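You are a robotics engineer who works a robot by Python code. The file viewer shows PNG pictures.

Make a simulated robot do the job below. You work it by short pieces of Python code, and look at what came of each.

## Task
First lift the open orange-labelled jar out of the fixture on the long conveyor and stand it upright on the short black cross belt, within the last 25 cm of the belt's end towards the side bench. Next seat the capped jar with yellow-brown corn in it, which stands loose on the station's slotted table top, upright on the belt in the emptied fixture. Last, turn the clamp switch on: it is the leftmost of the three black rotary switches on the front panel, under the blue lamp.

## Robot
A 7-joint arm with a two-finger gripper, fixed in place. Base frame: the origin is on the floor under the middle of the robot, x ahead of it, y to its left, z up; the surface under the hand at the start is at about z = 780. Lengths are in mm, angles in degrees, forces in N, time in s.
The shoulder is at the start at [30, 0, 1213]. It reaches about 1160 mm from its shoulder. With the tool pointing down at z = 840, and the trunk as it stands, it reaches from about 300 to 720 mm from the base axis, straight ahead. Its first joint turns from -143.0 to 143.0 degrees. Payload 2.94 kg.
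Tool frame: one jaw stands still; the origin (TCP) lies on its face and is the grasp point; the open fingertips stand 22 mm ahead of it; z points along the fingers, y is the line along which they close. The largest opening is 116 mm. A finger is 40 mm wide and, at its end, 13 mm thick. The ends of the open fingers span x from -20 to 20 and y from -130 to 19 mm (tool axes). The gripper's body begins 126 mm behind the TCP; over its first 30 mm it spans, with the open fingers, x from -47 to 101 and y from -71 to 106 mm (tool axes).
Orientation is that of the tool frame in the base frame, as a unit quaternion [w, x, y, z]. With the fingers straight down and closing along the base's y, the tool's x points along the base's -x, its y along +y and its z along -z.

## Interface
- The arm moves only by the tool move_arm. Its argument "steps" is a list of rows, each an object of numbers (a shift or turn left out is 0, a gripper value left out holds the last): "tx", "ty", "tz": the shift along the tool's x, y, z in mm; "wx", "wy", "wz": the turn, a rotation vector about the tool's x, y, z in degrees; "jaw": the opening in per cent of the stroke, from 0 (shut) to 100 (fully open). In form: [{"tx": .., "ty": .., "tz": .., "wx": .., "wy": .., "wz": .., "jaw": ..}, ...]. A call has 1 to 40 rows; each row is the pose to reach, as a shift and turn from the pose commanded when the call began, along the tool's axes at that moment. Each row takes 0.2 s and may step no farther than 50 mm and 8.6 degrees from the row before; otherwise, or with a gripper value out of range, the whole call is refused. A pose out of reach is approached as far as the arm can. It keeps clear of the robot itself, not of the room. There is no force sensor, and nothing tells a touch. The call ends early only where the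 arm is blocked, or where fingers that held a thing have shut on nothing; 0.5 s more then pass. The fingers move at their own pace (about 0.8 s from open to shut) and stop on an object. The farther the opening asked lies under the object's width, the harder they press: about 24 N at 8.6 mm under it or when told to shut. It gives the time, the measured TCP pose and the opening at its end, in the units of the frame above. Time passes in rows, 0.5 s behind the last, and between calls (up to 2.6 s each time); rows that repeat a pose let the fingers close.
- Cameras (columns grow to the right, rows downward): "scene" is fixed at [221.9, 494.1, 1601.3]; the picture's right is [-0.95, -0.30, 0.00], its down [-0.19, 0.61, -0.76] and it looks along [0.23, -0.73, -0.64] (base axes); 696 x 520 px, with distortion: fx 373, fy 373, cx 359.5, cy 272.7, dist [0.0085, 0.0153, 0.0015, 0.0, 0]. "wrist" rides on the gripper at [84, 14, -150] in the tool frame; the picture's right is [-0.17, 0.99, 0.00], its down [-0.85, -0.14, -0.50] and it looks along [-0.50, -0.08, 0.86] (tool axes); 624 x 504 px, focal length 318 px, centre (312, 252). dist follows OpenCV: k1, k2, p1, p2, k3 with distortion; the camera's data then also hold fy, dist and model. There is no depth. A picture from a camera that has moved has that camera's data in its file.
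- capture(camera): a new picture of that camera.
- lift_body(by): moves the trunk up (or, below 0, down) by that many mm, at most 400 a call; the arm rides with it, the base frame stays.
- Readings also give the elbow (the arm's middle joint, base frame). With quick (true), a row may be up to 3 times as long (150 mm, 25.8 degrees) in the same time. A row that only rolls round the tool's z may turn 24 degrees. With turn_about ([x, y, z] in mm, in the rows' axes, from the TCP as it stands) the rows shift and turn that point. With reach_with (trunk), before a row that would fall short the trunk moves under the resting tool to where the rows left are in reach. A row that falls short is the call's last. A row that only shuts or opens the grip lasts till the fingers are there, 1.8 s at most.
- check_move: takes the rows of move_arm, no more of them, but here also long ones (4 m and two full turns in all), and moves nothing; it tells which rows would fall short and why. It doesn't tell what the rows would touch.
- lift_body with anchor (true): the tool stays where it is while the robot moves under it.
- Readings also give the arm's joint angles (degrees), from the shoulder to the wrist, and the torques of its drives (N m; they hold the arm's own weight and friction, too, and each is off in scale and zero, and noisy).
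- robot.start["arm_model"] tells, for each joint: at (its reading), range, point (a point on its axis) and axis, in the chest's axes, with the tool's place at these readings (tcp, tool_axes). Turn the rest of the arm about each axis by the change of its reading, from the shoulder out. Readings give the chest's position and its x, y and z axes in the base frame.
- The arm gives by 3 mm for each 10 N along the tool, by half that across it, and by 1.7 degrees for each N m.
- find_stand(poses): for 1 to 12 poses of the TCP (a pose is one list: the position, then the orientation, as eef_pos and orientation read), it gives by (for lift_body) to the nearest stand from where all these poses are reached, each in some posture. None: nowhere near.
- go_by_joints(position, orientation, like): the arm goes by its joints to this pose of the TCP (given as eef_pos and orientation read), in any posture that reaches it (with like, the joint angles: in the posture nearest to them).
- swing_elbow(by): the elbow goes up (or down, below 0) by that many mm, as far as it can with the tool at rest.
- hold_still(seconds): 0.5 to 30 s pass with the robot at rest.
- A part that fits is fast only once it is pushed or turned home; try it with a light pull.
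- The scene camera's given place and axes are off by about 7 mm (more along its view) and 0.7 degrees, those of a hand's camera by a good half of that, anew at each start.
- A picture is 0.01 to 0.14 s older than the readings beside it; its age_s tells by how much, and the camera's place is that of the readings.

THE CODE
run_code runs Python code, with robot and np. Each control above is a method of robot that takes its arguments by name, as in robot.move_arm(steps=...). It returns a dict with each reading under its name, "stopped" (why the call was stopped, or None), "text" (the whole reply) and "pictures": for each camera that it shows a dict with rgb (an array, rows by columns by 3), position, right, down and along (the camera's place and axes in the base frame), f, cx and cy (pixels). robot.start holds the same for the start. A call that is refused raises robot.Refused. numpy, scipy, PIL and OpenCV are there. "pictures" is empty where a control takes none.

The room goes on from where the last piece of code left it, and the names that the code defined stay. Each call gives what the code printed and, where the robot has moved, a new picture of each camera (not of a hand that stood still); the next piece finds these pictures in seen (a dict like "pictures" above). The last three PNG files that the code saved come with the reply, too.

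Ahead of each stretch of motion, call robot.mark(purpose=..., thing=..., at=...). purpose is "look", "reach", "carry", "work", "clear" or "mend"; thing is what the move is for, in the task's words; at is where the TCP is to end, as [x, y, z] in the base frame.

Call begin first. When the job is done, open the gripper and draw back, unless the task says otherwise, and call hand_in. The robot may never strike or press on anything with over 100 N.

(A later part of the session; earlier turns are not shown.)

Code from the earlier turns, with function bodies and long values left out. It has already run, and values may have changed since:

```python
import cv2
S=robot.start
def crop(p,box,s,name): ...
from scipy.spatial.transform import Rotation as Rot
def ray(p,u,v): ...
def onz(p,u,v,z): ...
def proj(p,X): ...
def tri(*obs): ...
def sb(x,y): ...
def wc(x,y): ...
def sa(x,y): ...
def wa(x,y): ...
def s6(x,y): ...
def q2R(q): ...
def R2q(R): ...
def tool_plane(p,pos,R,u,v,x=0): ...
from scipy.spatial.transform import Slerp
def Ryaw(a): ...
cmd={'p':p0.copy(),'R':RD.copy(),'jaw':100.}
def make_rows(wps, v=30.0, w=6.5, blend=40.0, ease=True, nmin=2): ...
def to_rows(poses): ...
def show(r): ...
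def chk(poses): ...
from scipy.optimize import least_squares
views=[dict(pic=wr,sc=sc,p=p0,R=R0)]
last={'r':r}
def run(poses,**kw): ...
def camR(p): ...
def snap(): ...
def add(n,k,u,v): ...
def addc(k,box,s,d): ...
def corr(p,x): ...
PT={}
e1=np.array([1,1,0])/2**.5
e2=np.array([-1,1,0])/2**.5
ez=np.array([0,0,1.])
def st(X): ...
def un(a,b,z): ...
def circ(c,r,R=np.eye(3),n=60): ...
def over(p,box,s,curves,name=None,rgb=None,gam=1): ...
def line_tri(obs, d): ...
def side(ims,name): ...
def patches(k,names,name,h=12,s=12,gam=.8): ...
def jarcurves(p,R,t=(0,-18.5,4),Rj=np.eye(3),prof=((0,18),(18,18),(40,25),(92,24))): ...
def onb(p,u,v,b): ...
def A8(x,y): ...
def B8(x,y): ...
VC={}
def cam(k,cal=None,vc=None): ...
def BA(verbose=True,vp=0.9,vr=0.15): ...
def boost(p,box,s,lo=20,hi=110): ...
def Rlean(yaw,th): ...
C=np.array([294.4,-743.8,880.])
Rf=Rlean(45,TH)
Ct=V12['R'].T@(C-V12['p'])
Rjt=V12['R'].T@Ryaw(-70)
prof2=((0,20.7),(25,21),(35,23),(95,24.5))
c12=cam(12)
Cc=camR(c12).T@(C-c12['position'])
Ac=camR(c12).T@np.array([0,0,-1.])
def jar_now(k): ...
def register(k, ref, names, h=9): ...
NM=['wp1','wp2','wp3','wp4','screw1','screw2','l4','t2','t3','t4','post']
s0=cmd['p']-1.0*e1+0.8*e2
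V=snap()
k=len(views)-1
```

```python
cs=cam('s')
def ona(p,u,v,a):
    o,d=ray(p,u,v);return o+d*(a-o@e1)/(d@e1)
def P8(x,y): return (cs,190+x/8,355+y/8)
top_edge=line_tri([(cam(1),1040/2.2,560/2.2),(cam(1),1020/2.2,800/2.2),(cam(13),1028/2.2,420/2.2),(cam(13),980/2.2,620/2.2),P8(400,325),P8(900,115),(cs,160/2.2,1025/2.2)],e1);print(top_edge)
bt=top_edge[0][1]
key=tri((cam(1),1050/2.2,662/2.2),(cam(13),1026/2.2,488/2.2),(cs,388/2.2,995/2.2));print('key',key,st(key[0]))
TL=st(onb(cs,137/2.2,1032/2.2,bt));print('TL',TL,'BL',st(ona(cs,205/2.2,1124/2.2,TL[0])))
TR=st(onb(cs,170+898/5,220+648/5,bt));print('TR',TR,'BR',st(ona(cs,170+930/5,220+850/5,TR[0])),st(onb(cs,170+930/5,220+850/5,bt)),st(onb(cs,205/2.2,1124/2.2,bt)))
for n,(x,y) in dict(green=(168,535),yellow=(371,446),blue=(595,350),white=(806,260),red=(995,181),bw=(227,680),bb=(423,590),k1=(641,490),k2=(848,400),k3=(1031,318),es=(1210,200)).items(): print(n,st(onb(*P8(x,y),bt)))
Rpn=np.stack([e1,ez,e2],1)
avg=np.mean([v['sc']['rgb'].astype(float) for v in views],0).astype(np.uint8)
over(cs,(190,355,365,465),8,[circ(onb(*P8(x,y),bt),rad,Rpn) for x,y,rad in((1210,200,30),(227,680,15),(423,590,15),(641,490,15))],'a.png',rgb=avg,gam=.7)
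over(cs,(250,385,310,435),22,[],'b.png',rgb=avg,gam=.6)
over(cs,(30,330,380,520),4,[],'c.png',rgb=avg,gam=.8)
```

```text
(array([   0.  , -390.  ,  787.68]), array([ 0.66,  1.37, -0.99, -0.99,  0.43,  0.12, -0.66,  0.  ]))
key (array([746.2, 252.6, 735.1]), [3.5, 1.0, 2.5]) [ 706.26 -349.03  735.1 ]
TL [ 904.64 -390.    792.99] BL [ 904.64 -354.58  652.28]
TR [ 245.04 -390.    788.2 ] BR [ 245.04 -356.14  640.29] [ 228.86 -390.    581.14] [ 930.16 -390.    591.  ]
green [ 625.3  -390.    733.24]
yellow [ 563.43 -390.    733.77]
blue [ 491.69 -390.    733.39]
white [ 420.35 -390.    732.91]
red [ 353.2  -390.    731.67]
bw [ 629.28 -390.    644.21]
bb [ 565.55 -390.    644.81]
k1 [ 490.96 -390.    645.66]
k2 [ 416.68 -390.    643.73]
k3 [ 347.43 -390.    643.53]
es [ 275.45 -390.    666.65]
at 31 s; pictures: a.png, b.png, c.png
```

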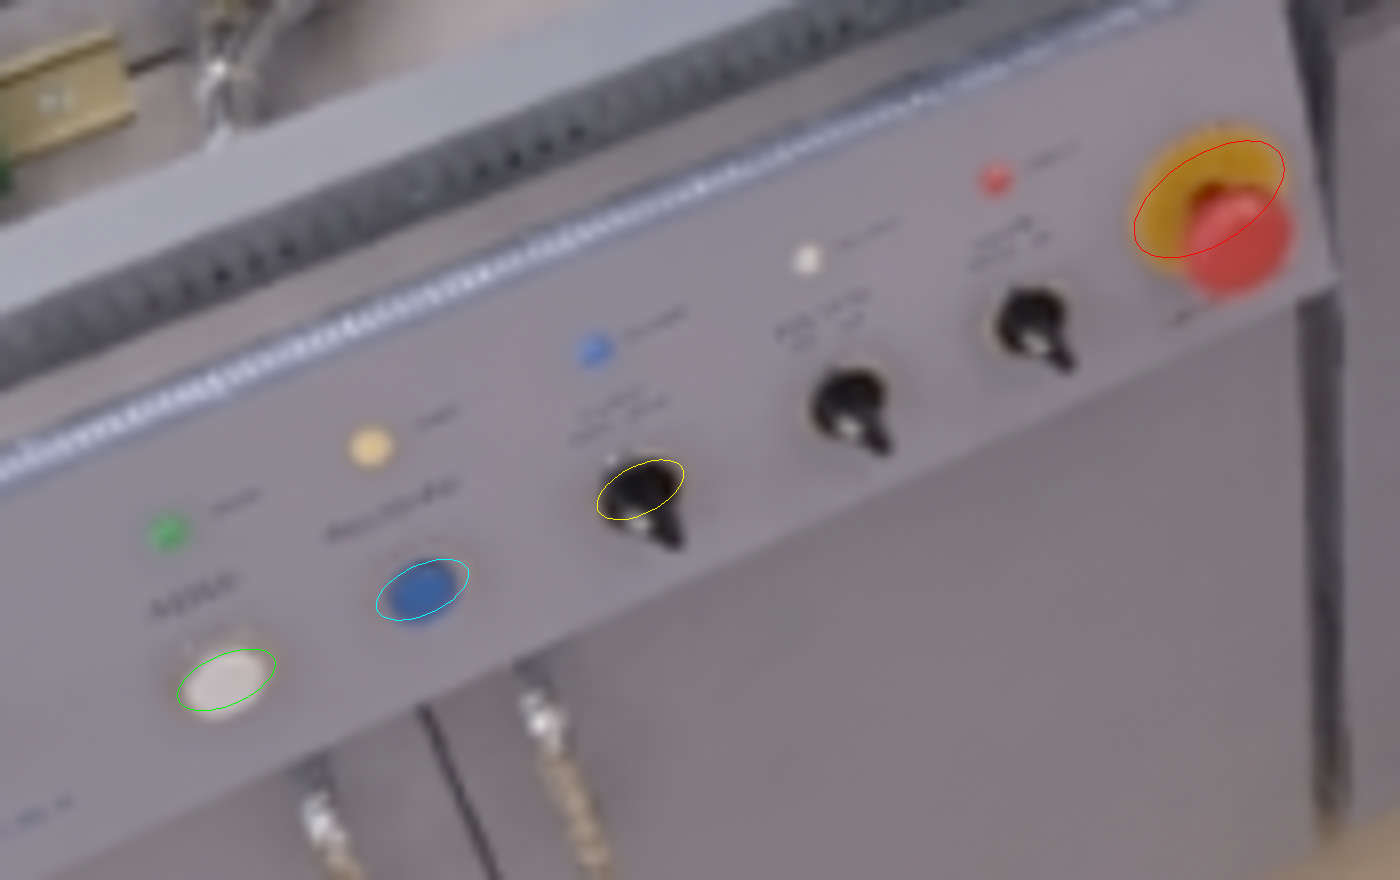

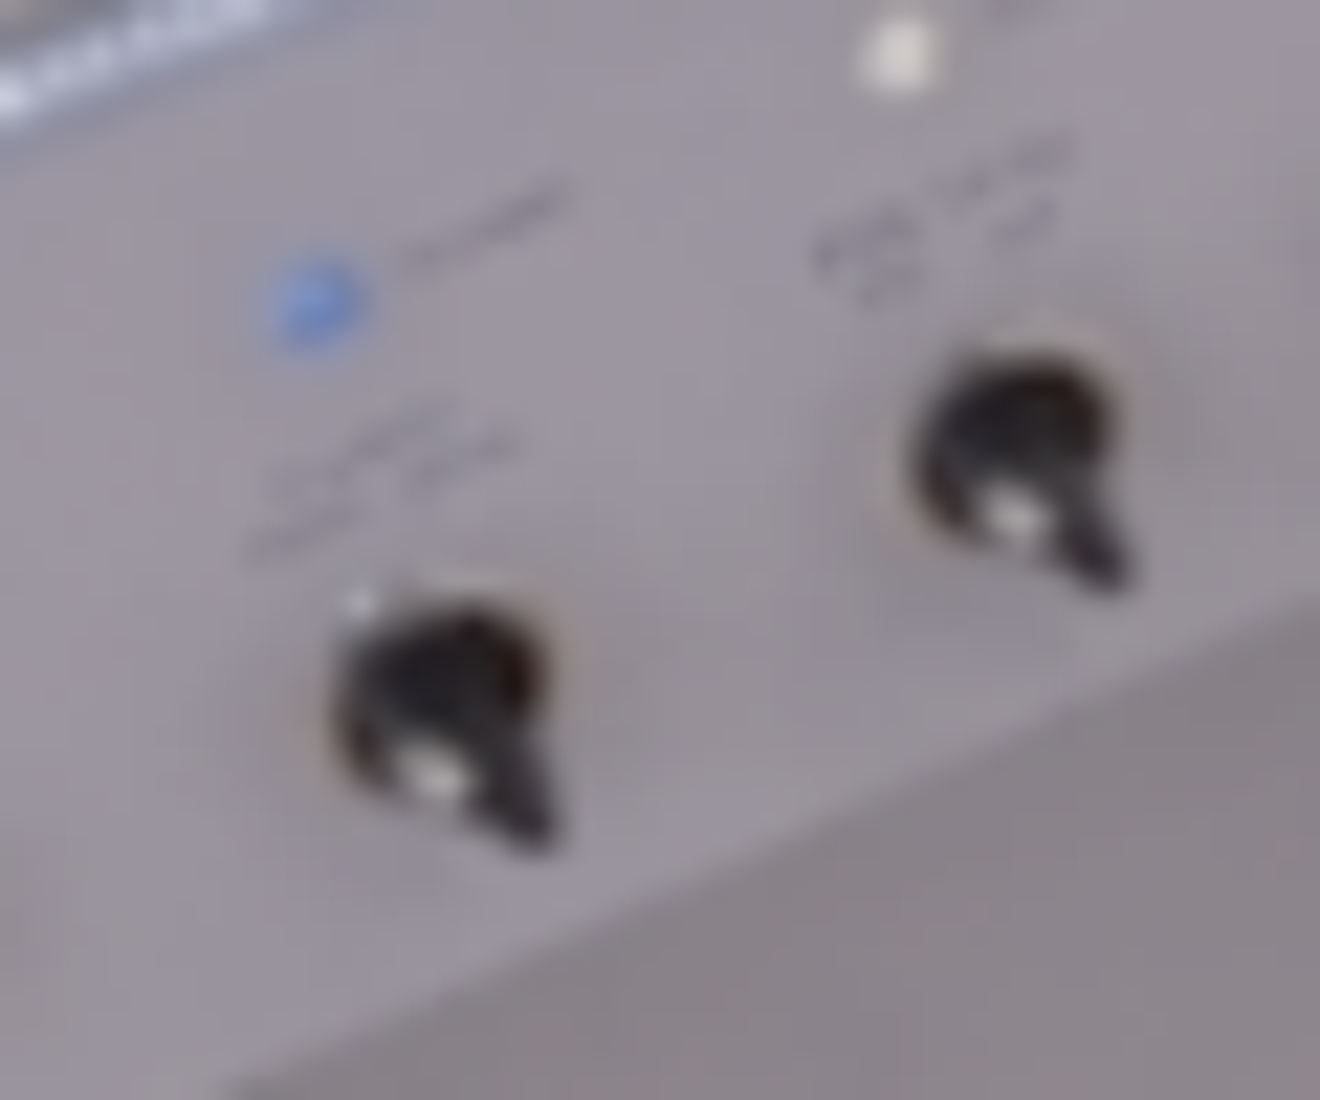

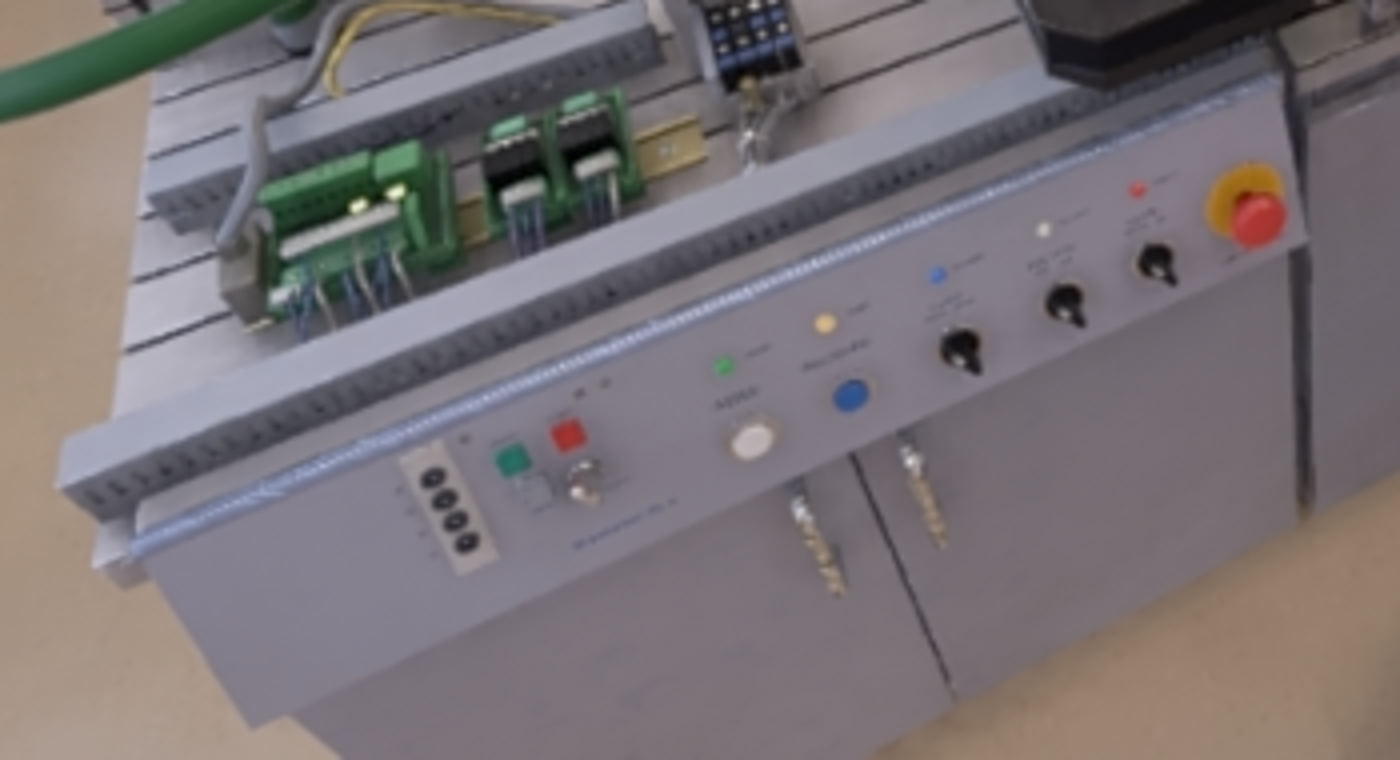

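```python
AM=S['arm_model']
def FK(q,chest=np.array([2.7,-0.7,1297.2])):
    R=np.eye(3);t=np.zeros(3);pts=[]
    for i in range(7):
        p=np.array(AM['point'][i]);a=np.array(AM['axis'][i]);pts.append(R@p+t)
        Ri=Rot.from_rotvec(a*(q[i]-AM['at'][i]),degrees=True).as_matrix()
        t=R@(p-Ri@p)+t;R=R@Ri
    pts.append(R@np.array(AM['tcp'])+t)
    return np.array(pts)+chest,R@np.array(AM['tool_axes']).T
for kk in(0,2,8,11,15): print(FK(views[kk]['j'])[0][-1],views[kk]['p'])
def panel(tilt,b0=-390,z0=788):
    t=np.radians(tilt);n=e2*np.cos(t)+ez*np.sin(t);up=-e2*np.sin(t)+ez*np.cos(t);return n,up,un(0,b0,z0)
nrm,upv,Q0=panel(14)
def onpl(p,u,v,hh=0):
    o,d=ray(p,u,v);return o+d*((Q0-o)@nrm+hh)/(d@nrm)
K=onpl(*P8(641,490),3);print(K,st(K))
for hh in(15,20,25):
    for nm,(x,y) in dict(white=(435,778),tail=(545,845)).items():
        d=onpl(cs,250+x/22,385+y/22,hh)-K;print(hh,nm,round(d@-e1,1),round(d@upv,1))
def Rsw(phi):
    # phi: clockwise angle (seen facing the panel) of the tool's x from the panel's up
    f=np.radians(phi);x=upv*np.cos(f)-e1*np.sin(f);z=-nrm;return np.stack([x,np.cross(z,x),z],1)
for base in(0,180):
    print(base,robot.find_stand(poses=[list(K+nrm*d)+R2q(Rsw(base+f)) for d,f in((110,-35),(30,-35),(30,10),(30,55),(110,55))])['text'])
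for base in(0,180):
    print(robot.check_move(steps=to_rows([(cmd['p']+[0,0,60],Rf,50),(un(400,-400,1080),Rlean(10,15),50),(un(470,-240,950),Rlean(-30,35),50)]+[(K+nrm*d,Rsw(base+f),30) for d,f in((110,-35),(30,-35),(30,10),(30,55),(110,55))]))['text'])
```

```text
Traceback (most recent call last):
  File "code36", line 11, in <module>
    for kk in(0,2,8,11,15): print(FK(views[kk]['j'])[0][-1],views[kk]['p'])
                                     ~~~~~~~~~^^^^^
KeyError: 'j'
at 31 s; pictures: none, as the robot has not moved
```

```python
for kk in(2,8,11,15): print(FK(views[kk]['j'])[0][-1],views[kk]['p'])
def panel(tilt,b0=-390,z0=788):
    t=np.radians(tilt);n=e2*np.cos(t)+ez*np.sin(t);up=-e2*np.sin(t)+ez*np.cos(t);return n,up,un(0,b0,z0)
nrm,upv,Q0=panel(14)
def onpl(p,u,v,hh=0):
    o,d=ray(p,u,v);return o+d*((Q0-o)@nrm+hh)/(d@nrm)
K=onpl(*P8(641,490),3);print(K,st(K))
for hh in(15,20,25):
    for nm,(x,y) in dict(white=(435,778),tail=(545,845)).items():
        d=onpl(cs,250+x/22,385+y/22,hh)-K;print(hh,nm,round(d@-e1,1),round(d@upv,1))
def Rsw(phi):
    f=np.radians(phi);x=upv*np.cos(f)-e1*np.sin(f);z=-nrm;return np.stack([x,np.cross(z,x),z],1)
for base in(0,180):
    print(base,robot.find_stand(poses=[list(K+nrm*d)+R2q(Rsw(base+f)) for d,f in((110,-35),(30,-35),(30,10),(30,55),(110,55))])['text'])
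for base in(0,180):
  try:
    print(robot.check_move(steps=to_rows([(cmd['p']+[0,0,60],Rf,50),(un(400,-400,1080),Rlean(10,15),50),(un(470,-240,950),Rlean(-30,35),50)]+[(K+nrm*d,Rsw(base+f),30) for d,f in((110,-35),(30,-35),(30,10),(30,55),(110,55))]))['text'])
  except Exception as e: print(e)
```

```text
[ 643.76 -186.19  993.26] [ 691.58 -186.05 1001.68]
[  55.86 -459.1  1073.82] [  98.71 -502.94 1002.47]
[ 266.86 -643.44  853.31] [ 317.13 -732.06  879.62]
[ 649.51 -174.35 1022.64] [ 691.54 -192.04 1011.2 ]
[604.13  91.34 690.5 ] [ 491.78 -362.6   690.5 ]
15 white -4.1 -0.8
15 tail 5.2 -18.0
20 white -4.2 4.2
20 tail 5.1 -12.9
25 white -4.3 9.2
25 tail 4.9 -7.8
0 by: -200.0
180 by: -200.0
would fall short: row 4, 5, 6, 7, 8 (row 4: joint 7 at its end (1 is at the shoulder); short by 101.0 mm and 90.0 degrees; the last pose is in reach with the trunk moved by -150.0 mm; with reach_with the robot looks for a place from which the rows are in reach)
would fall short: row 4, 5, 6, 7, 8 (row 4: joint 2 at its end (1 is at the shoulder); short by 63.0 mm and 14.0 degrees; the last pose is in reach with the trunk moved by -150.0 mm; with reach_with the robot looks for a place from which the rows are in reach)
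at 31 s; pictures: scene, wrist
```

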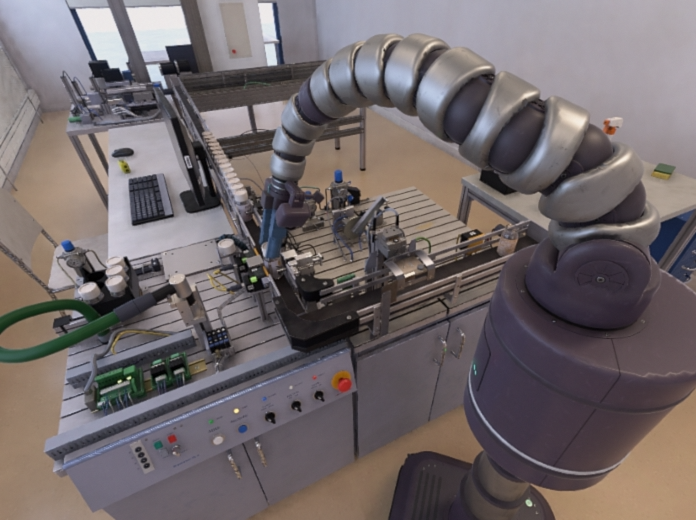

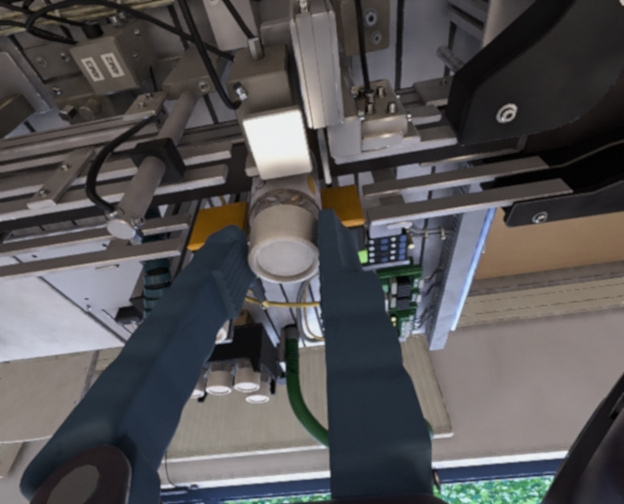

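```python
def Rax(i,a): 
    v=np.zeros(3);v[i]=np.radians(a);return Rot.from_rotvec(v).as_matrix()
def FK2(q,L,dz=0):
    p=np.array([30+L[12],L[13],1213+dz]);R=Rax(2,-q[0]);pts=[p]
    def go(l):
        nonlocal p;p=p+R[:,2]*l;pts.append(p)
    go(L[0])
    for i in range(3): R=R@Rax(1,q[1]);go(L[1] if i<2 else L[2])
    for i in range(2): R=R@Rax(0,q[2]);go(L[3] if i<1 else L[4])
    for i in range(4): R=R@Rax(1,q[3]);go(L[5] if i<3 else L[6])
    R=R@Rax(2,q[4])
    for i in range(3): R=R@Rax(1,q[5]);go(L[7] if i<2 else L[8])
    R=R@Rax(2,q[6]+L[9]);pts[-1]=p+R@np.array([L[10],L[11],0])
    return np.array(pts),R
views[0]['j']=S['joint angles']
L0=np.array([150,60,60,60,60,60,120,60,260,0,0,0,0,0.])
print(Rot.from_matrix(FK2(views[0]['j'],L0)[1].T@views[0]['R']).as_rotvec(degrees=True))
L0[9]=Rot.from_matrix(FK2(views[0]['j'],L0)[1].T@views[0]['R']).as_rotvec(degrees=True)[2]
def rs(L):
    o=[(L-L0)/20]
    for v in views:
        P,R=FK2(v['j'],L);o+=[(P[-1]-v['p'])/2,Rot.from_matrix(R.T@v['R']).as_rotvec(degrees=True)/.3]
    return np.concatenate(o)
sol=least_squares(rs,L0);Lf=sol.x;print(Lf,sol.cost)
rng=np.array(AM['range'])
def IK(p,R,q0,dz=0):
    mid=rng.mean(1);half=(rng[:,1]-rng[:,0])/2
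    def f(q):
        P,Rq=FK2(q,Lf,dz);return np.r_[P[-1]-p,3*Rot.from_matrix(Rq.T@R).as_rotvec(degrees=True),0.03*(q-q0)*[1,3,2,4,1,3,1],0.5*((q-mid)/half)**3]
    s=least_squares(f,np.clip(q0,rng[:,0]+.1,rng[:,1]-.1),bounds=(rng[:,0],rng[:,1]));return s.x,np.linalg.norm(s.fun[:6])
for D in(200,260,320):
    q=np.array(views[-1]['j'],float);up_=np.array([0,0,D])
    ps=make_rows([(cmd['p']+[0,0,55],Rf,50),(un(420,-420,1075),Rlean(10,25),40),(K+nrm*95+up_,Rsw(150),30)],v=36,w=7,blend=50)
    for P,R,j in ps: q,e=IK(P,R,q)
    print(D,len(ps),q,e)
    for d,f in((30,150),(30,195),(30,240)):
        q,e=IK(K+nrm*d+up_,Rsw(f),q);print('  ',q,e)
    print([st(x).round().tolist() for x in FK2(q,Lf,-D)[0][3:]])
```

```text
[-0.13  0.31  0.02]
[ 91.1   66.2   69.68  67.46  69.02  69.05 124.32  72.25 264.98   0.
  -0.69  -0.48   1.07   1.17] 17.83794344787018
200 19 [-64.33  33.35   5.56  17.45 101.19 -25.29 -40.84] 0.013370470079171769
   [-58.28  34.3    6.45  16.96  93.59 -24.5  -40.03] 0.0031632848742413106
   [-61.53  34.48   8.61  16.7   93.08 -24.1    4.14] 0.026759085587753726
   [-65.64  34.73  11.29  16.35  92.68 -23.58  47.98] 0.02703972363552845
[[116.0, 14.0, 1182.0], [179.0, 38.0, 1165.0], [244.0, 48.0, 1148.0], [311.0, 45.0, 1133.0], [371.0, 40.0, 1099.0], [419.0, 35.0, 1050.0], [451.0, 28.0, 989.0], [476.0, 16.0, 868.0], [487.0, -19.0, 805.0], [493.0, -76.0, 762.0], [492.0, -333.0, 698.0]]
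260 19 [-63.32  29.7    5.79  20.51  98.79 -25.79 -38.99] 0.009644385627615526
   [-56.54  30.53   6.33  20.26  90.79 -25.21 -37.66] 0.0035932997185991167
   [-58.43  30.57   7.86  20.13  89.74 -25.12   6.92] 0.026169585181166792
   [-60.73  30.6    9.74  20.    88.46 -25.01  51.45] 0.02645897856841679
[[111.0, 4.0, 1133.0], [178.0, 23.0, 1131.0], [245.0, 30.0, 1129.0], [314.0, 25.0, 1127.0], [378.0, 21.0, 1101.0], [429.0, 17.0, 1055.0], [462.0, 14.0, 994.0], [480.0, 12.0, 871.0], [488.0, -20.0, 807.0], [493.0, -76.0, 762.0], [492.0, -333.0, 698.0]]
320 19 [-60.69  26.26   4.22  22.99  99.25 -26.31 -39.03] 0.007222689047703176
   [-53.21  27.02   4.29  22.92  91.34 -25.8  -37.33] 0.004025784440764109
   [-53.94  27.01   5.02  22.88  90.65 -25.85   7.47] 0.025398056189157393
   [-54.8   26.98   5.9   22.86  89.78 -25.9   52.33] 0.025557985608077094
[[105.0, -7.0, 1082.0], [173.0, 5.0, 1093.0], [239.0, 9.0, 1104.0], [308.0, 7.0, 1114.0], [375.0, 5.0, 1098.0], [430.0, 5.0, 1056.0], [465.0, 5.0, 997.0], [481.0, 9.0, 873.0], [488.0, -21.0, 808.0], [493.0, -76.0, 762.0], [492.0, -333.0, 698.0]]
at 31 s; pictures: none, as the robot has not moved
```

```python
s0=cmd['p']+[0,0,2.0]
robot.mark(purpose="clear",thing="capped jar with yellow-brown corn",at=[round(float(x)) for x in s0+7*e2+[0,0,52]])
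r=run([(s0,Rf,30),(s0,Rf,46),(s0+4*e2+[0,0,6],Rf,50),(s0+5*e2+[0,0,26],Rf,50),(s0+7*e2+[0,0,52],Rf,50)])
V=snap();k=len(views)-1
register(k,14,NM)
Jc=un(352.5,-646,1009)
over(cam(k),(190,70,400,300),5,[circ(Jc,20.7),circ(Jc-[0,0,25],21)],'a.png',gam=.9)
D=250;up_=np.array([0,0,D])
pre=K+nrm*100
ps=make_rows([(un(390,-500,1085),Rlean(22,24),42),(un(465,-330,1045),None,None),(pre+up_,Rsw(152),32)],v=36,w=7,blend=50)
# spread the turn evenly along the way
sl=Slerp([0,1],Rot.from_matrix([Rf,Rsw(152)]));tot=np.degrees(Rot.from_matrix(Rf.T@Rsw(152)).magnitude());print(tot)
ps=make_rows([(un(390,-500,1085),sl(.3).as_matrix(),44),(un(465,-330,1045),sl(.75).as_matrix(),36),(pre+up_,Rsw(152),32)],v=36,w=7.2,blend=50)
q=np.array(V['j'],float)
for P,R,j in ps:
    q,e=IK(P,R,q);print(st(P),st(P+R@np.array([101,0,-126])),st(P+R@np.array([0,106,-126])),q)
chk(ps+[(K+nrm*d+up_,Rsw(f),20) for d,f in((25,152),(25,200),(25,250),(100,250))])
```

```text
{'stopped': None, 'clock': 33.4, 'eef_pos': [684.4, -189.2, 1061.6], 'orientation': [0.145, -0.378, 0.912, 0.062], 'width': 58.2, 'joint angles': [10.4, 21.7, 11.0, 13.0, 10.2, 19.1, -81.2], 'joint torques': [1.1, -23.46, -1.68, -3.19, 0.65, 0.05, -0.11], 'elbow': [446.4, -184.6, 1484.9], 'trunk travel left (down, up)': [-391.0, 99.0]}
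err [-3.35 -0.19  2.3 ] [0.25 0.03 0.06]
view 16 tcp from cam [ 685.8  -188.03 1060.59] err [-1.95  0.99  1.29] [ 0.08 -0.09 -0.1 ]
wp1 0.81 [1.5 0.5]; wp2 1.0 [1.25 0.75]; wp3 0.99 [1.25 1.25]; wp4 0.94 [1.  0.5]; screw1 0.98 [0.   1.25]; screw2 0.99 [0.25 0.75]; l4 0.64 [1.  0.5]; t2 0.99 [0. 1.]; t3 0.99 [-0.25  1.  ]; t4 0.99 [-0.25  1.25]; post 0.96 [ 1.25 -0.5 ]; 
 [-0.51  0.91 -0.43  0.27  0.02 -0.1 ]
88.42726370650446
[ 357.14 -605.57 1062.38] [ 220.86 -597.16 1148.61] [ 320.46 -493.83 1177.62] [  9.17  20.21  12.09  15.55   8.2   16.   -79.53]
[ 365.11 -579.98 1067.87] [ 227.45 -556.75 1149.04] [ 333.14 -458.68 1174.53] [  8.87  17.71  12.37  19.97   5.81  10.6  -75.12]
[ 375.06 -547.99 1074.72] [ 237.33 -506.68 1148.21] [ 350.23 -416.06 1170.07] [  9.62  15.36  10.63  24.77   7.08   4.28 -70.03]
[ 385.57 -516.28 1079.29] [ 249.58 -457.65 1143.69] [ 369.15 -375.33 1162.81] [  8.    13.71   9.37  28.68  11.18  -1.67 -66.6 ]
[ 397.22 -485.18 1079.17] [ 264.77 -410.24 1133.2 ] [ 390.33 -336.94 1150.52] [  3.68  12.87   9.2   31.81  15.3   -7.5  -62.59]
[ 410.   -454.67 1074.33] [ 282.85 -364.68 1116.9 ] [ 413.65 -301.   1133.38] [ -2.92  12.91   9.36  34.09  19.89 -13.13 -56.91]
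[ 423.33 -424.44 1067.22] [ 303.13 -320.91 1097.39] [ 438.36 -267.29 1114.  ] [-11.79  13.73   9.74  35.39  26.33 -18.11 -50.14]
[ 436.67 -394.22 1060.11] [ 324.98 -278.84 1077.13] [ 463.73 -235.56 1094.85] [-22.53  15.08  10.64  35.57  34.87 -22.   -43.39]
[ 449.9  -364.2  1052.61] [ 348.15 -238.85 1055.94] [ 489.47 -206.05 1075.72] [-34.25  16.83  12.13  34.58  44.66 -24.59 -37.77]
[ 461.85 -336.76 1040.11] [ 371.33 -203.47 1029.41] [ 514.22 -181.12 1052.18] [-45.79  19.12  13.85  32.45  54.34 -25.97 -33.71]
[ 472.2  -312.56 1021.36] [ 394.   -173.48  996.5 ] [ 537.46 -161.4  1023.14] [-56.64  21.98  15.24  29.31  64.22 -26.2  -31.74]
[ 481.07 -291.34  996.82] [ 416.11 -148.71  957.9 ] [ 559.11 -146.56  989.23] [-66.01  25.52  15.39  25.29  76.12 -25.53 -32.67]
[ 487.92 -274.85  976.26] [ 434.09 -131.03  926.3 ] [ 575.99 -136.47  961.93] [-71.27  28.66  14.1   21.63  87.98 -25.14 -36.29]
[ 491.78 -265.57  964.7 ] [ 444.36 -121.74  908.65] [ 585.37 -131.27  946.89] [-73.    30.49  12.88  19.44  95.04 -25.35 -39.28]
18 every row is in reach
at 33 s; pictures: scene, wrist, a.png
```

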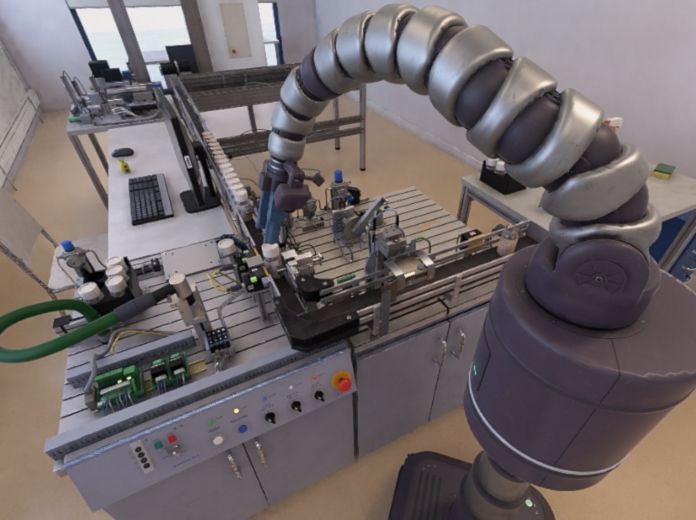

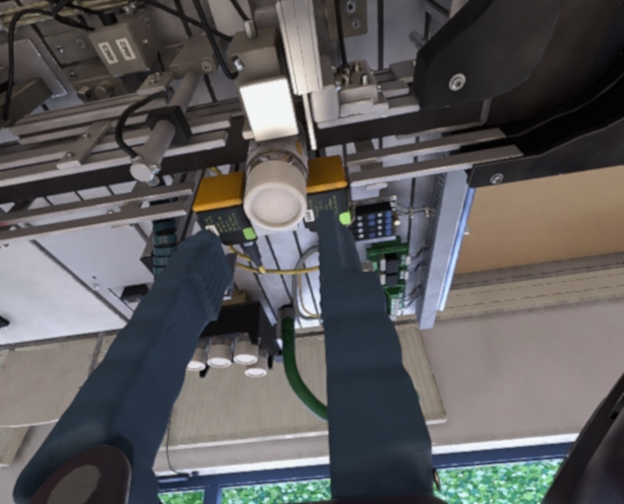

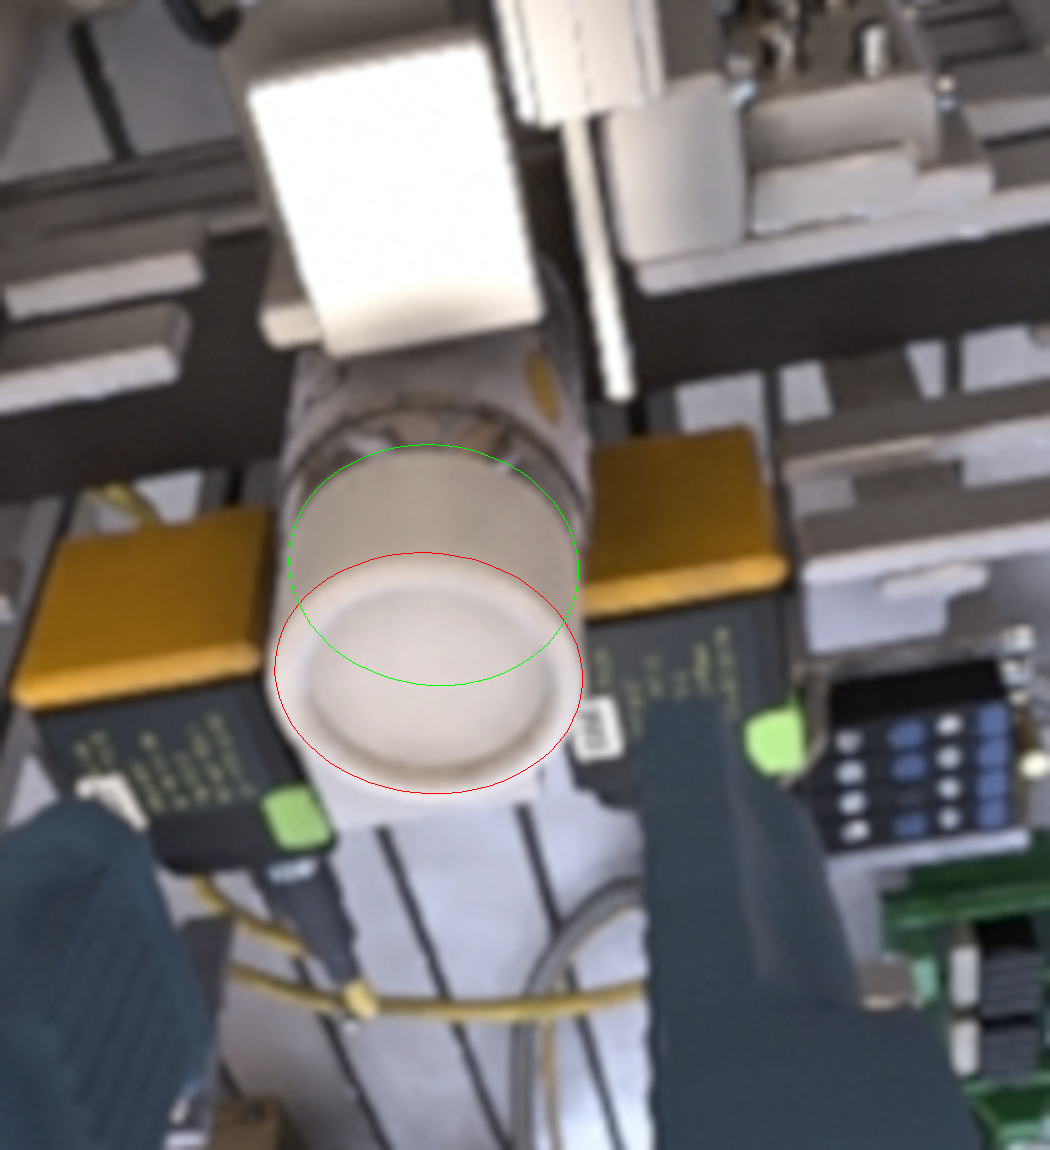

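```python
pole=np.array([[222,494,z] for z in np.linspace(0,500,6)])
print(proj(cam(1),pole),proj(cam(16),pole))
side([over(cam(1),(400,100,624,450),3,[pole,circ([222,494,0],200)]),over(cam(16),(400,0,624,350),3,[pole,circ([222,494,0],200)])],'a.png')
print(FK2(q,Lf)[0].round())
```

```text
[[545.86 105.29]
 [565.49 108.19]
 [588.73 111.63]
 [616.66 115.77]
 [650.88 120.83]
 [693.76 127.18]] [[575.06 -15.66]
 [597.31  -9.72]
 [623.3   -2.78]
 [654.09   5.45]
 [691.11  15.34]
 [736.49  27.46]]
[[  31.    1. 1213.]
 [  31.    1. 1304.]
 [  41.   33. 1361.]
 [  58.   89. 1393.]
 [  78.  155. 1391.]
 [ 112.  214. 1390.]
 [ 159.  264. 1388.]
 [ 203.  312. 1364.]
 [ 239.  350. 1319.]
 [ 263.  375. 1260.]
 [ 280.  392. 1138.]
 [ 310.  377. 1073.]
 [ 354.  342. 1028.]
 [ 536.  160.  965.]]
at 33 s; pictures: a.png
```

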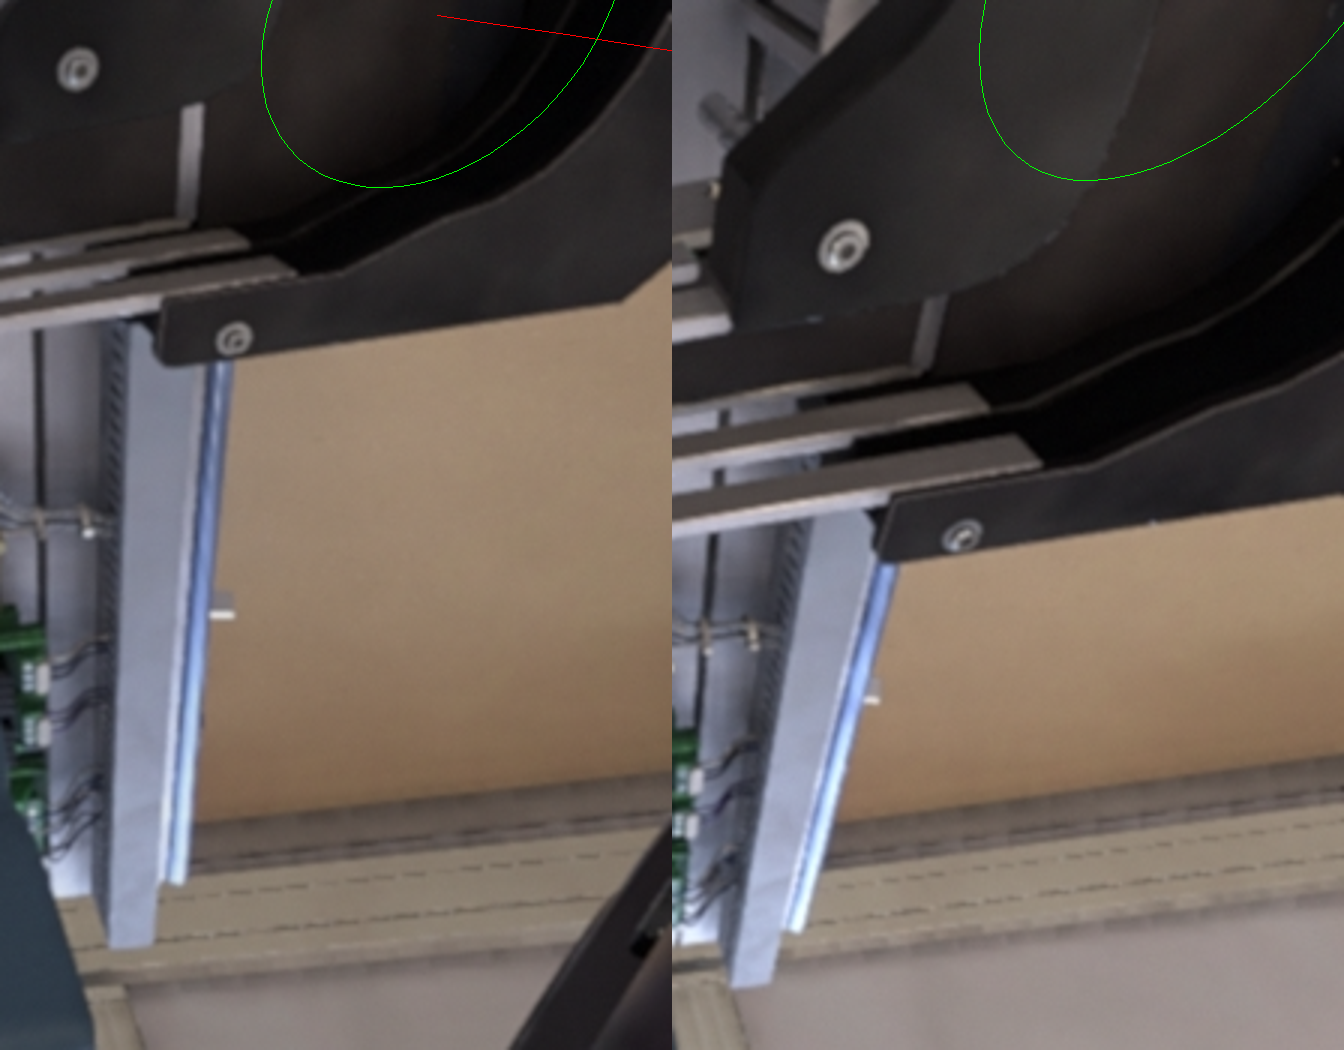

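```python
robot.mark(purpose="reach",thing="clamp switch",at=[round(float(x)) for x in pre])
r=run(ps)
if r['stopped'] is None and np.linalg.norm(np.array(r['eef_pos'])-cmd['p'])<12:
    V=snap()
    r=robot.lift_body(by=-D);show(r);last['r']=r
    cmd['p']=cmd['p']-up_
    V=snap();k=len(views)-1
    Rpn=np.stack([-e1,upv,nrm],1)
    over(cam(k),(0,0,624,504),2.2,[circ(K,15,Rpn)],'a.png')
    over(cam(k-1),(0,0,624,504),2,[circ(K,15,Rpn)],'b.png')
```

```text
{'stopped': None, 'clock': 37.8, 'eef_pos': [531.9, 159.1, 966.8], 'orientation': [0.495, 0.114, 0.78, -0.365], 'width': 36.7, 'joint angles': [-86.4, 30.8, 23.5, 18.2, 88.9, -24.4, -44.0], 'joint torques': [1.04, -14.83, 0.17, -0.2, -0.76, -1.15, -0.16], 'elbow': [248.3, 362.4, 1258.4], 'trunk travel left (down, up)': [-391.0, 99.0]}
err [-3.62 -0.85  2.1 ] [-0.01  0.12  0.3 ]
view 17 tcp from cam [533.69 159.36 968.17] err [-1.84 -0.59  3.47] [-0.02  0.15  0.1 ]
{'stopped': None, 'clock': 40.0, 'eef_pos': [532.9, 159.4, 903.9], 'orientation': [0.495, 0.114, 0.78, -0.365], 'width': 36.7, 'joint angles': [-84.1, 32.0, 20.8, 17.7, 92.3, -24.0, -43.3], 'joint torques': [0.94, -15.04, 0.85, -0.07, -0.78, -1.22, -0.17], 'elbow': [244.6, 368.7, 1190.4], 'trunk travel left (down, up)': [-344.0, 146.0]}
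view 18 tcp from cam [533.1  158.34 905.58] err [ -2.43  -1.61 190.88] [-0.1   0.12  0.07]
at 40 s; pictures: scene, wrist, a.png, b.png
```

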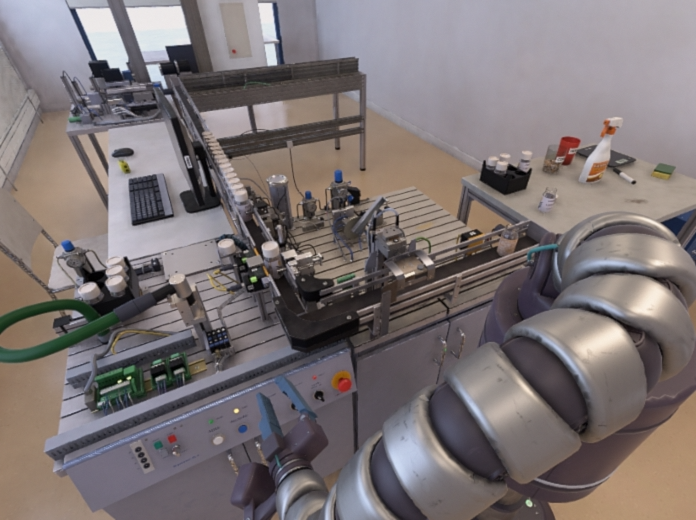

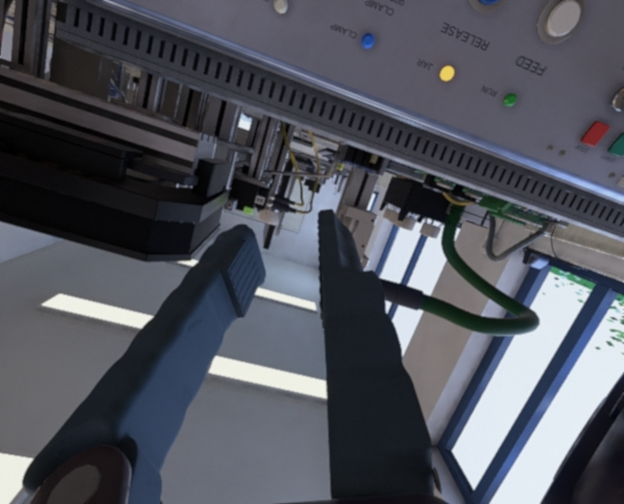

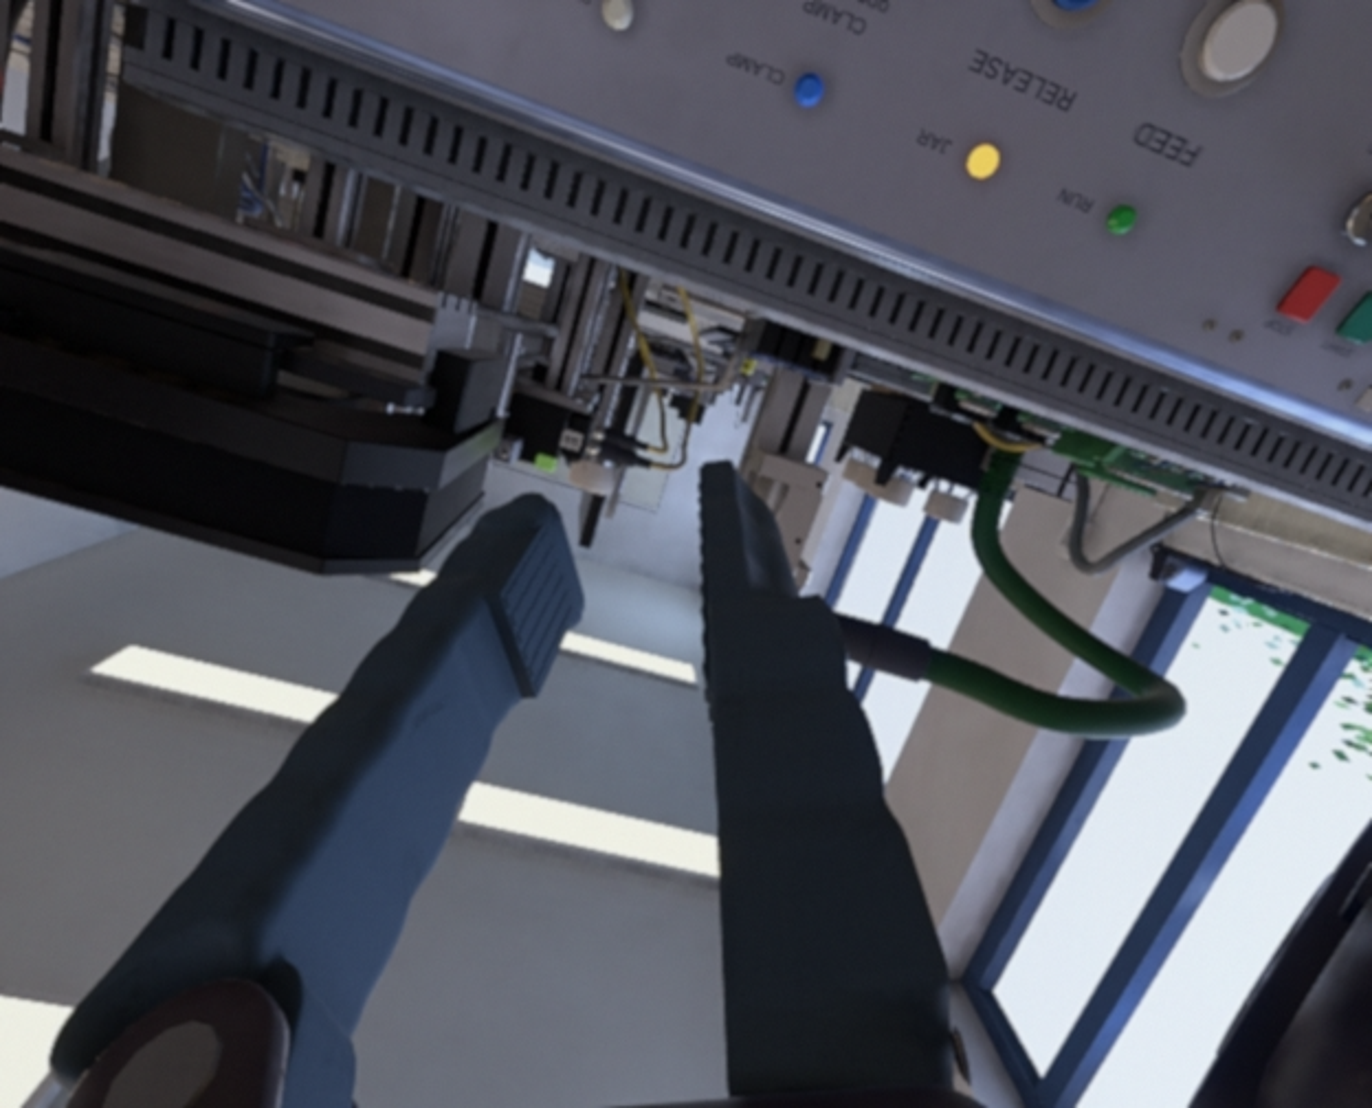

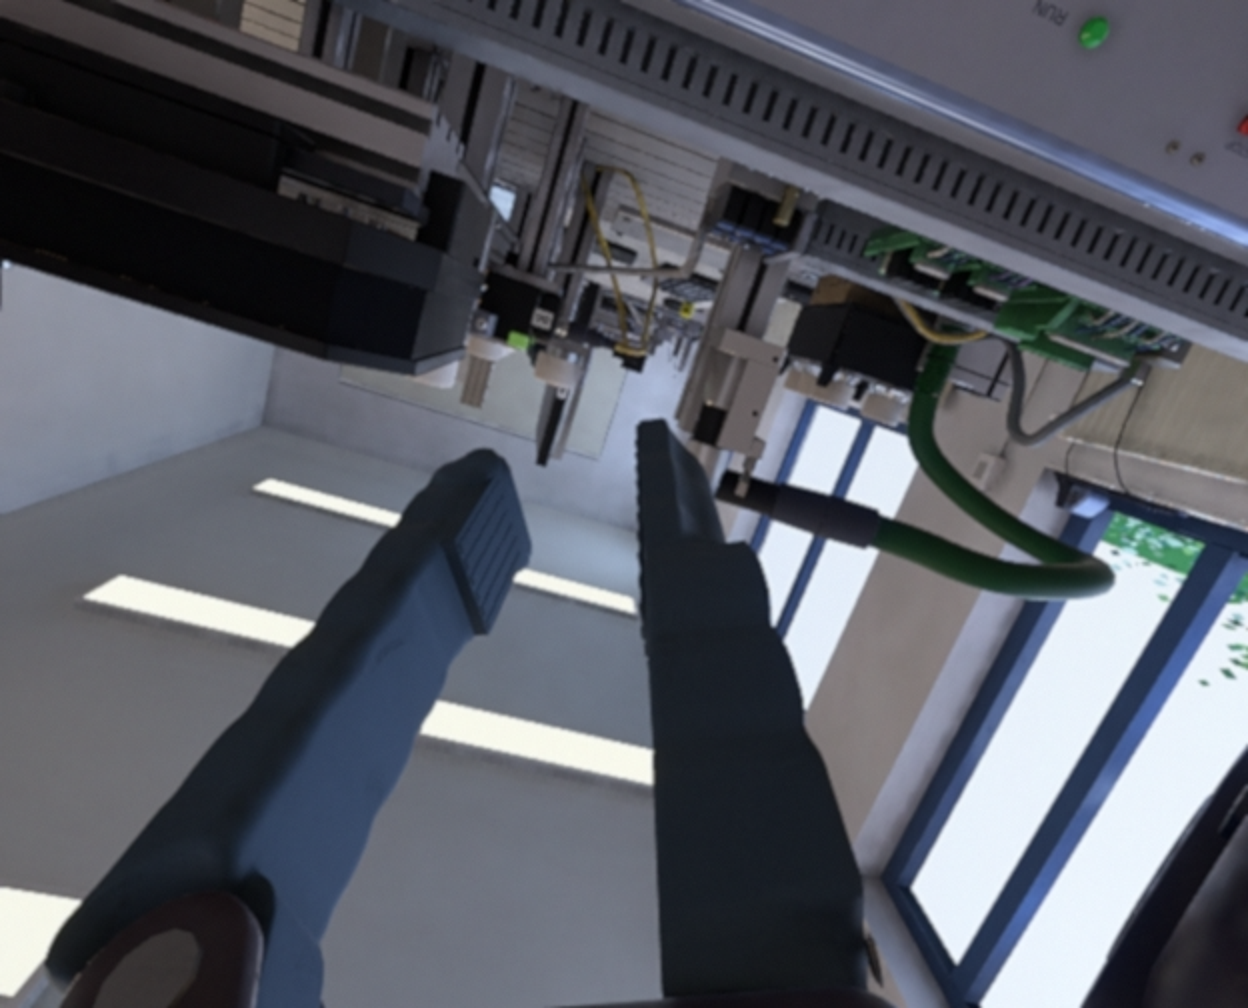

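```python
print(r['text'])
```

```text
clock: 40.0
eef_pos: [532.9, 159.4, 903.9]
orientation: [0.495, 0.114, 0.78, -0.365]
width: 36.7
joint angles: [-84.1, 32.0, 20.8, 17.7, 92.3, -24.0, -43.3]
joint torques: [0.94, -15.04, 0.85, -0.07, -0.78, -1.22, -0.17]
elbow: [244.6, 368.7, 1190.4]
out of reach, approached as far as the arm can: row 1
trunk travel left (down, up): [-344.0, 146.0]
chest position: [1.0, 3.0, 1250.8]
chest axes: [[1.0, 0.0, -0.0012], [0.0, 1.0, -0.0019], [0.0012, 0.0019, 1.0]]
at 40 s; pictures: none, as the robot has not moved
```

```python
cmd['p']=np.r_[cmd['p'][:2],901.8]
Rs=Rsw(152)
print(robot.check_move(steps=[dict(tx=0.)])['text'])
chk([(cmd['p']-[0,0,dz],Rs,32) for dz in(20,40,60,80,100,130,160,187)])
print(robot.find_stand(poses=[list(K+nrm*d)+R2q(Rsw(f)) for d,f in((100,152),(28,152),(28,200),(28,245),(100,245))])['text'])
q=np.array(r['joint angles'])
print(FK2(q,Lf,-47)[0][-1])
for dz in(20,40,60,80,100,130,160,187):
    q,e=IK(cmd['p']-[0,0,dz],Rs,q,-47);print(dz,q,round(e,1))
```

```text
every row is in reach
8 would fall short: row 6, 7, 8 (row 6: joint 2 at its end (1 is at the shoulder); short by 24.0 mm and 0.0 degrees; the last pose is in reach with the trunk moved by -100.0 mm; with reach_with the robot looks for a place from which the rows are in reach)
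by: -100.0
[539.72 152.65 905.97]
20 [-82.84  33.62  17.96  16.48  97.94 -23.69 -44.41] 0.0
40 [-81.06  34.84  15.93  15.6  100.9  -23.53 -44.78] 0.0
60 [-78.97  36.02  13.87  14.65 103.52 -23.54 -45.25] 0.0
80 [-74.89  37.    10.83  13.8  105.33 -23.95 -45.09] 0.0
100 [-52.93  37.    -2.55  13.96 104.96 -26.81 -40.67] 1.8
130 [-51.12  37.    -3.1   14.49 103.23 -25.38 -38.47] 15.8
160 [-50.14  37.    -3.    14.98 101.1  -23.79 -36.44] 30.1
187 [-49.07  37.    -2.89  15.39  98.85 -22.38 -34.65] 43.4
at 40 s; pictures: scene, wrist
```

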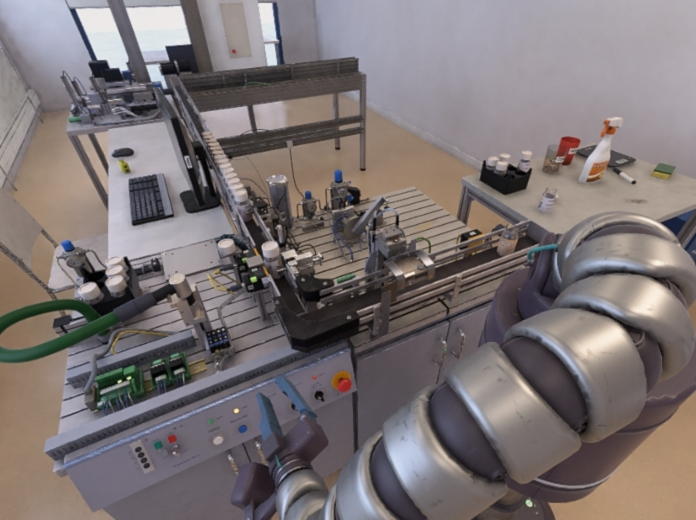

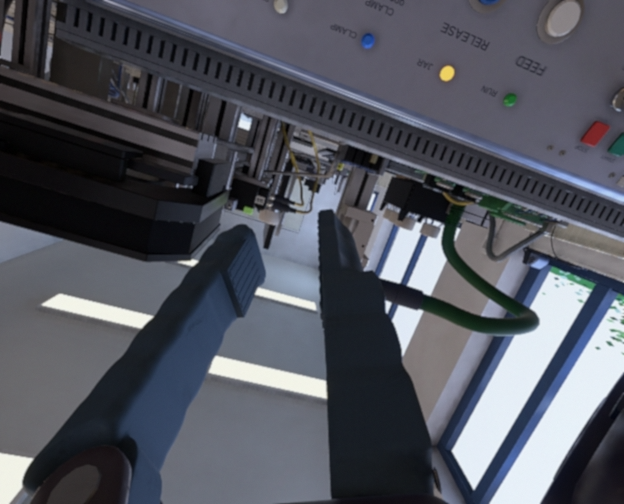

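```python
robot.mark(purpose="reach",thing="clamp switch",at=[round(float(x)) for x in pre])
r=robot.lift_body(by=-187);print(r['text']);last['r']=r
cmd['p']=np.r_[cmd['p'][:2],r['eef_pos'][2]-2.1]
V=snap();k=len(views)-1
over(cam(k),(0,0,624,504),2.2,[circ(K,15,Rpn)],'a.png')
```

```text
clock: 41.9
eef_pos: [532.6, 159.7, 876.5]
orientation: [0.494, 0.114, 0.781, -0.366]
width: 36.7
joint angles: [-82.1, 32.9, 18.7, 17.2, 94.9, -23.7, -43.1]
joint torques: [0.86, -15.0, 1.21, -0.1, -0.76, -1.2, -0.17]
elbow: [244.6, 372.3, 1168.8]
out of reach, approached as far as the arm can: row 1
trunk travel left (down, up): [-334.0, 156.0]
chest position: [2.1, 2.4, 1241.1]
chest axes: [[1.0, 0.0, -0.0013], [0.0, 1.0, -0.0019], [0.0013, 0.0019, 1.0]]
view 19 tcp from cam [534.74 159.35 877.67] err [-0.78 -0.6   3.27] [-0.02  0.27 -0.03]
at 42 s; pictures: scene, wrist, a.png
```

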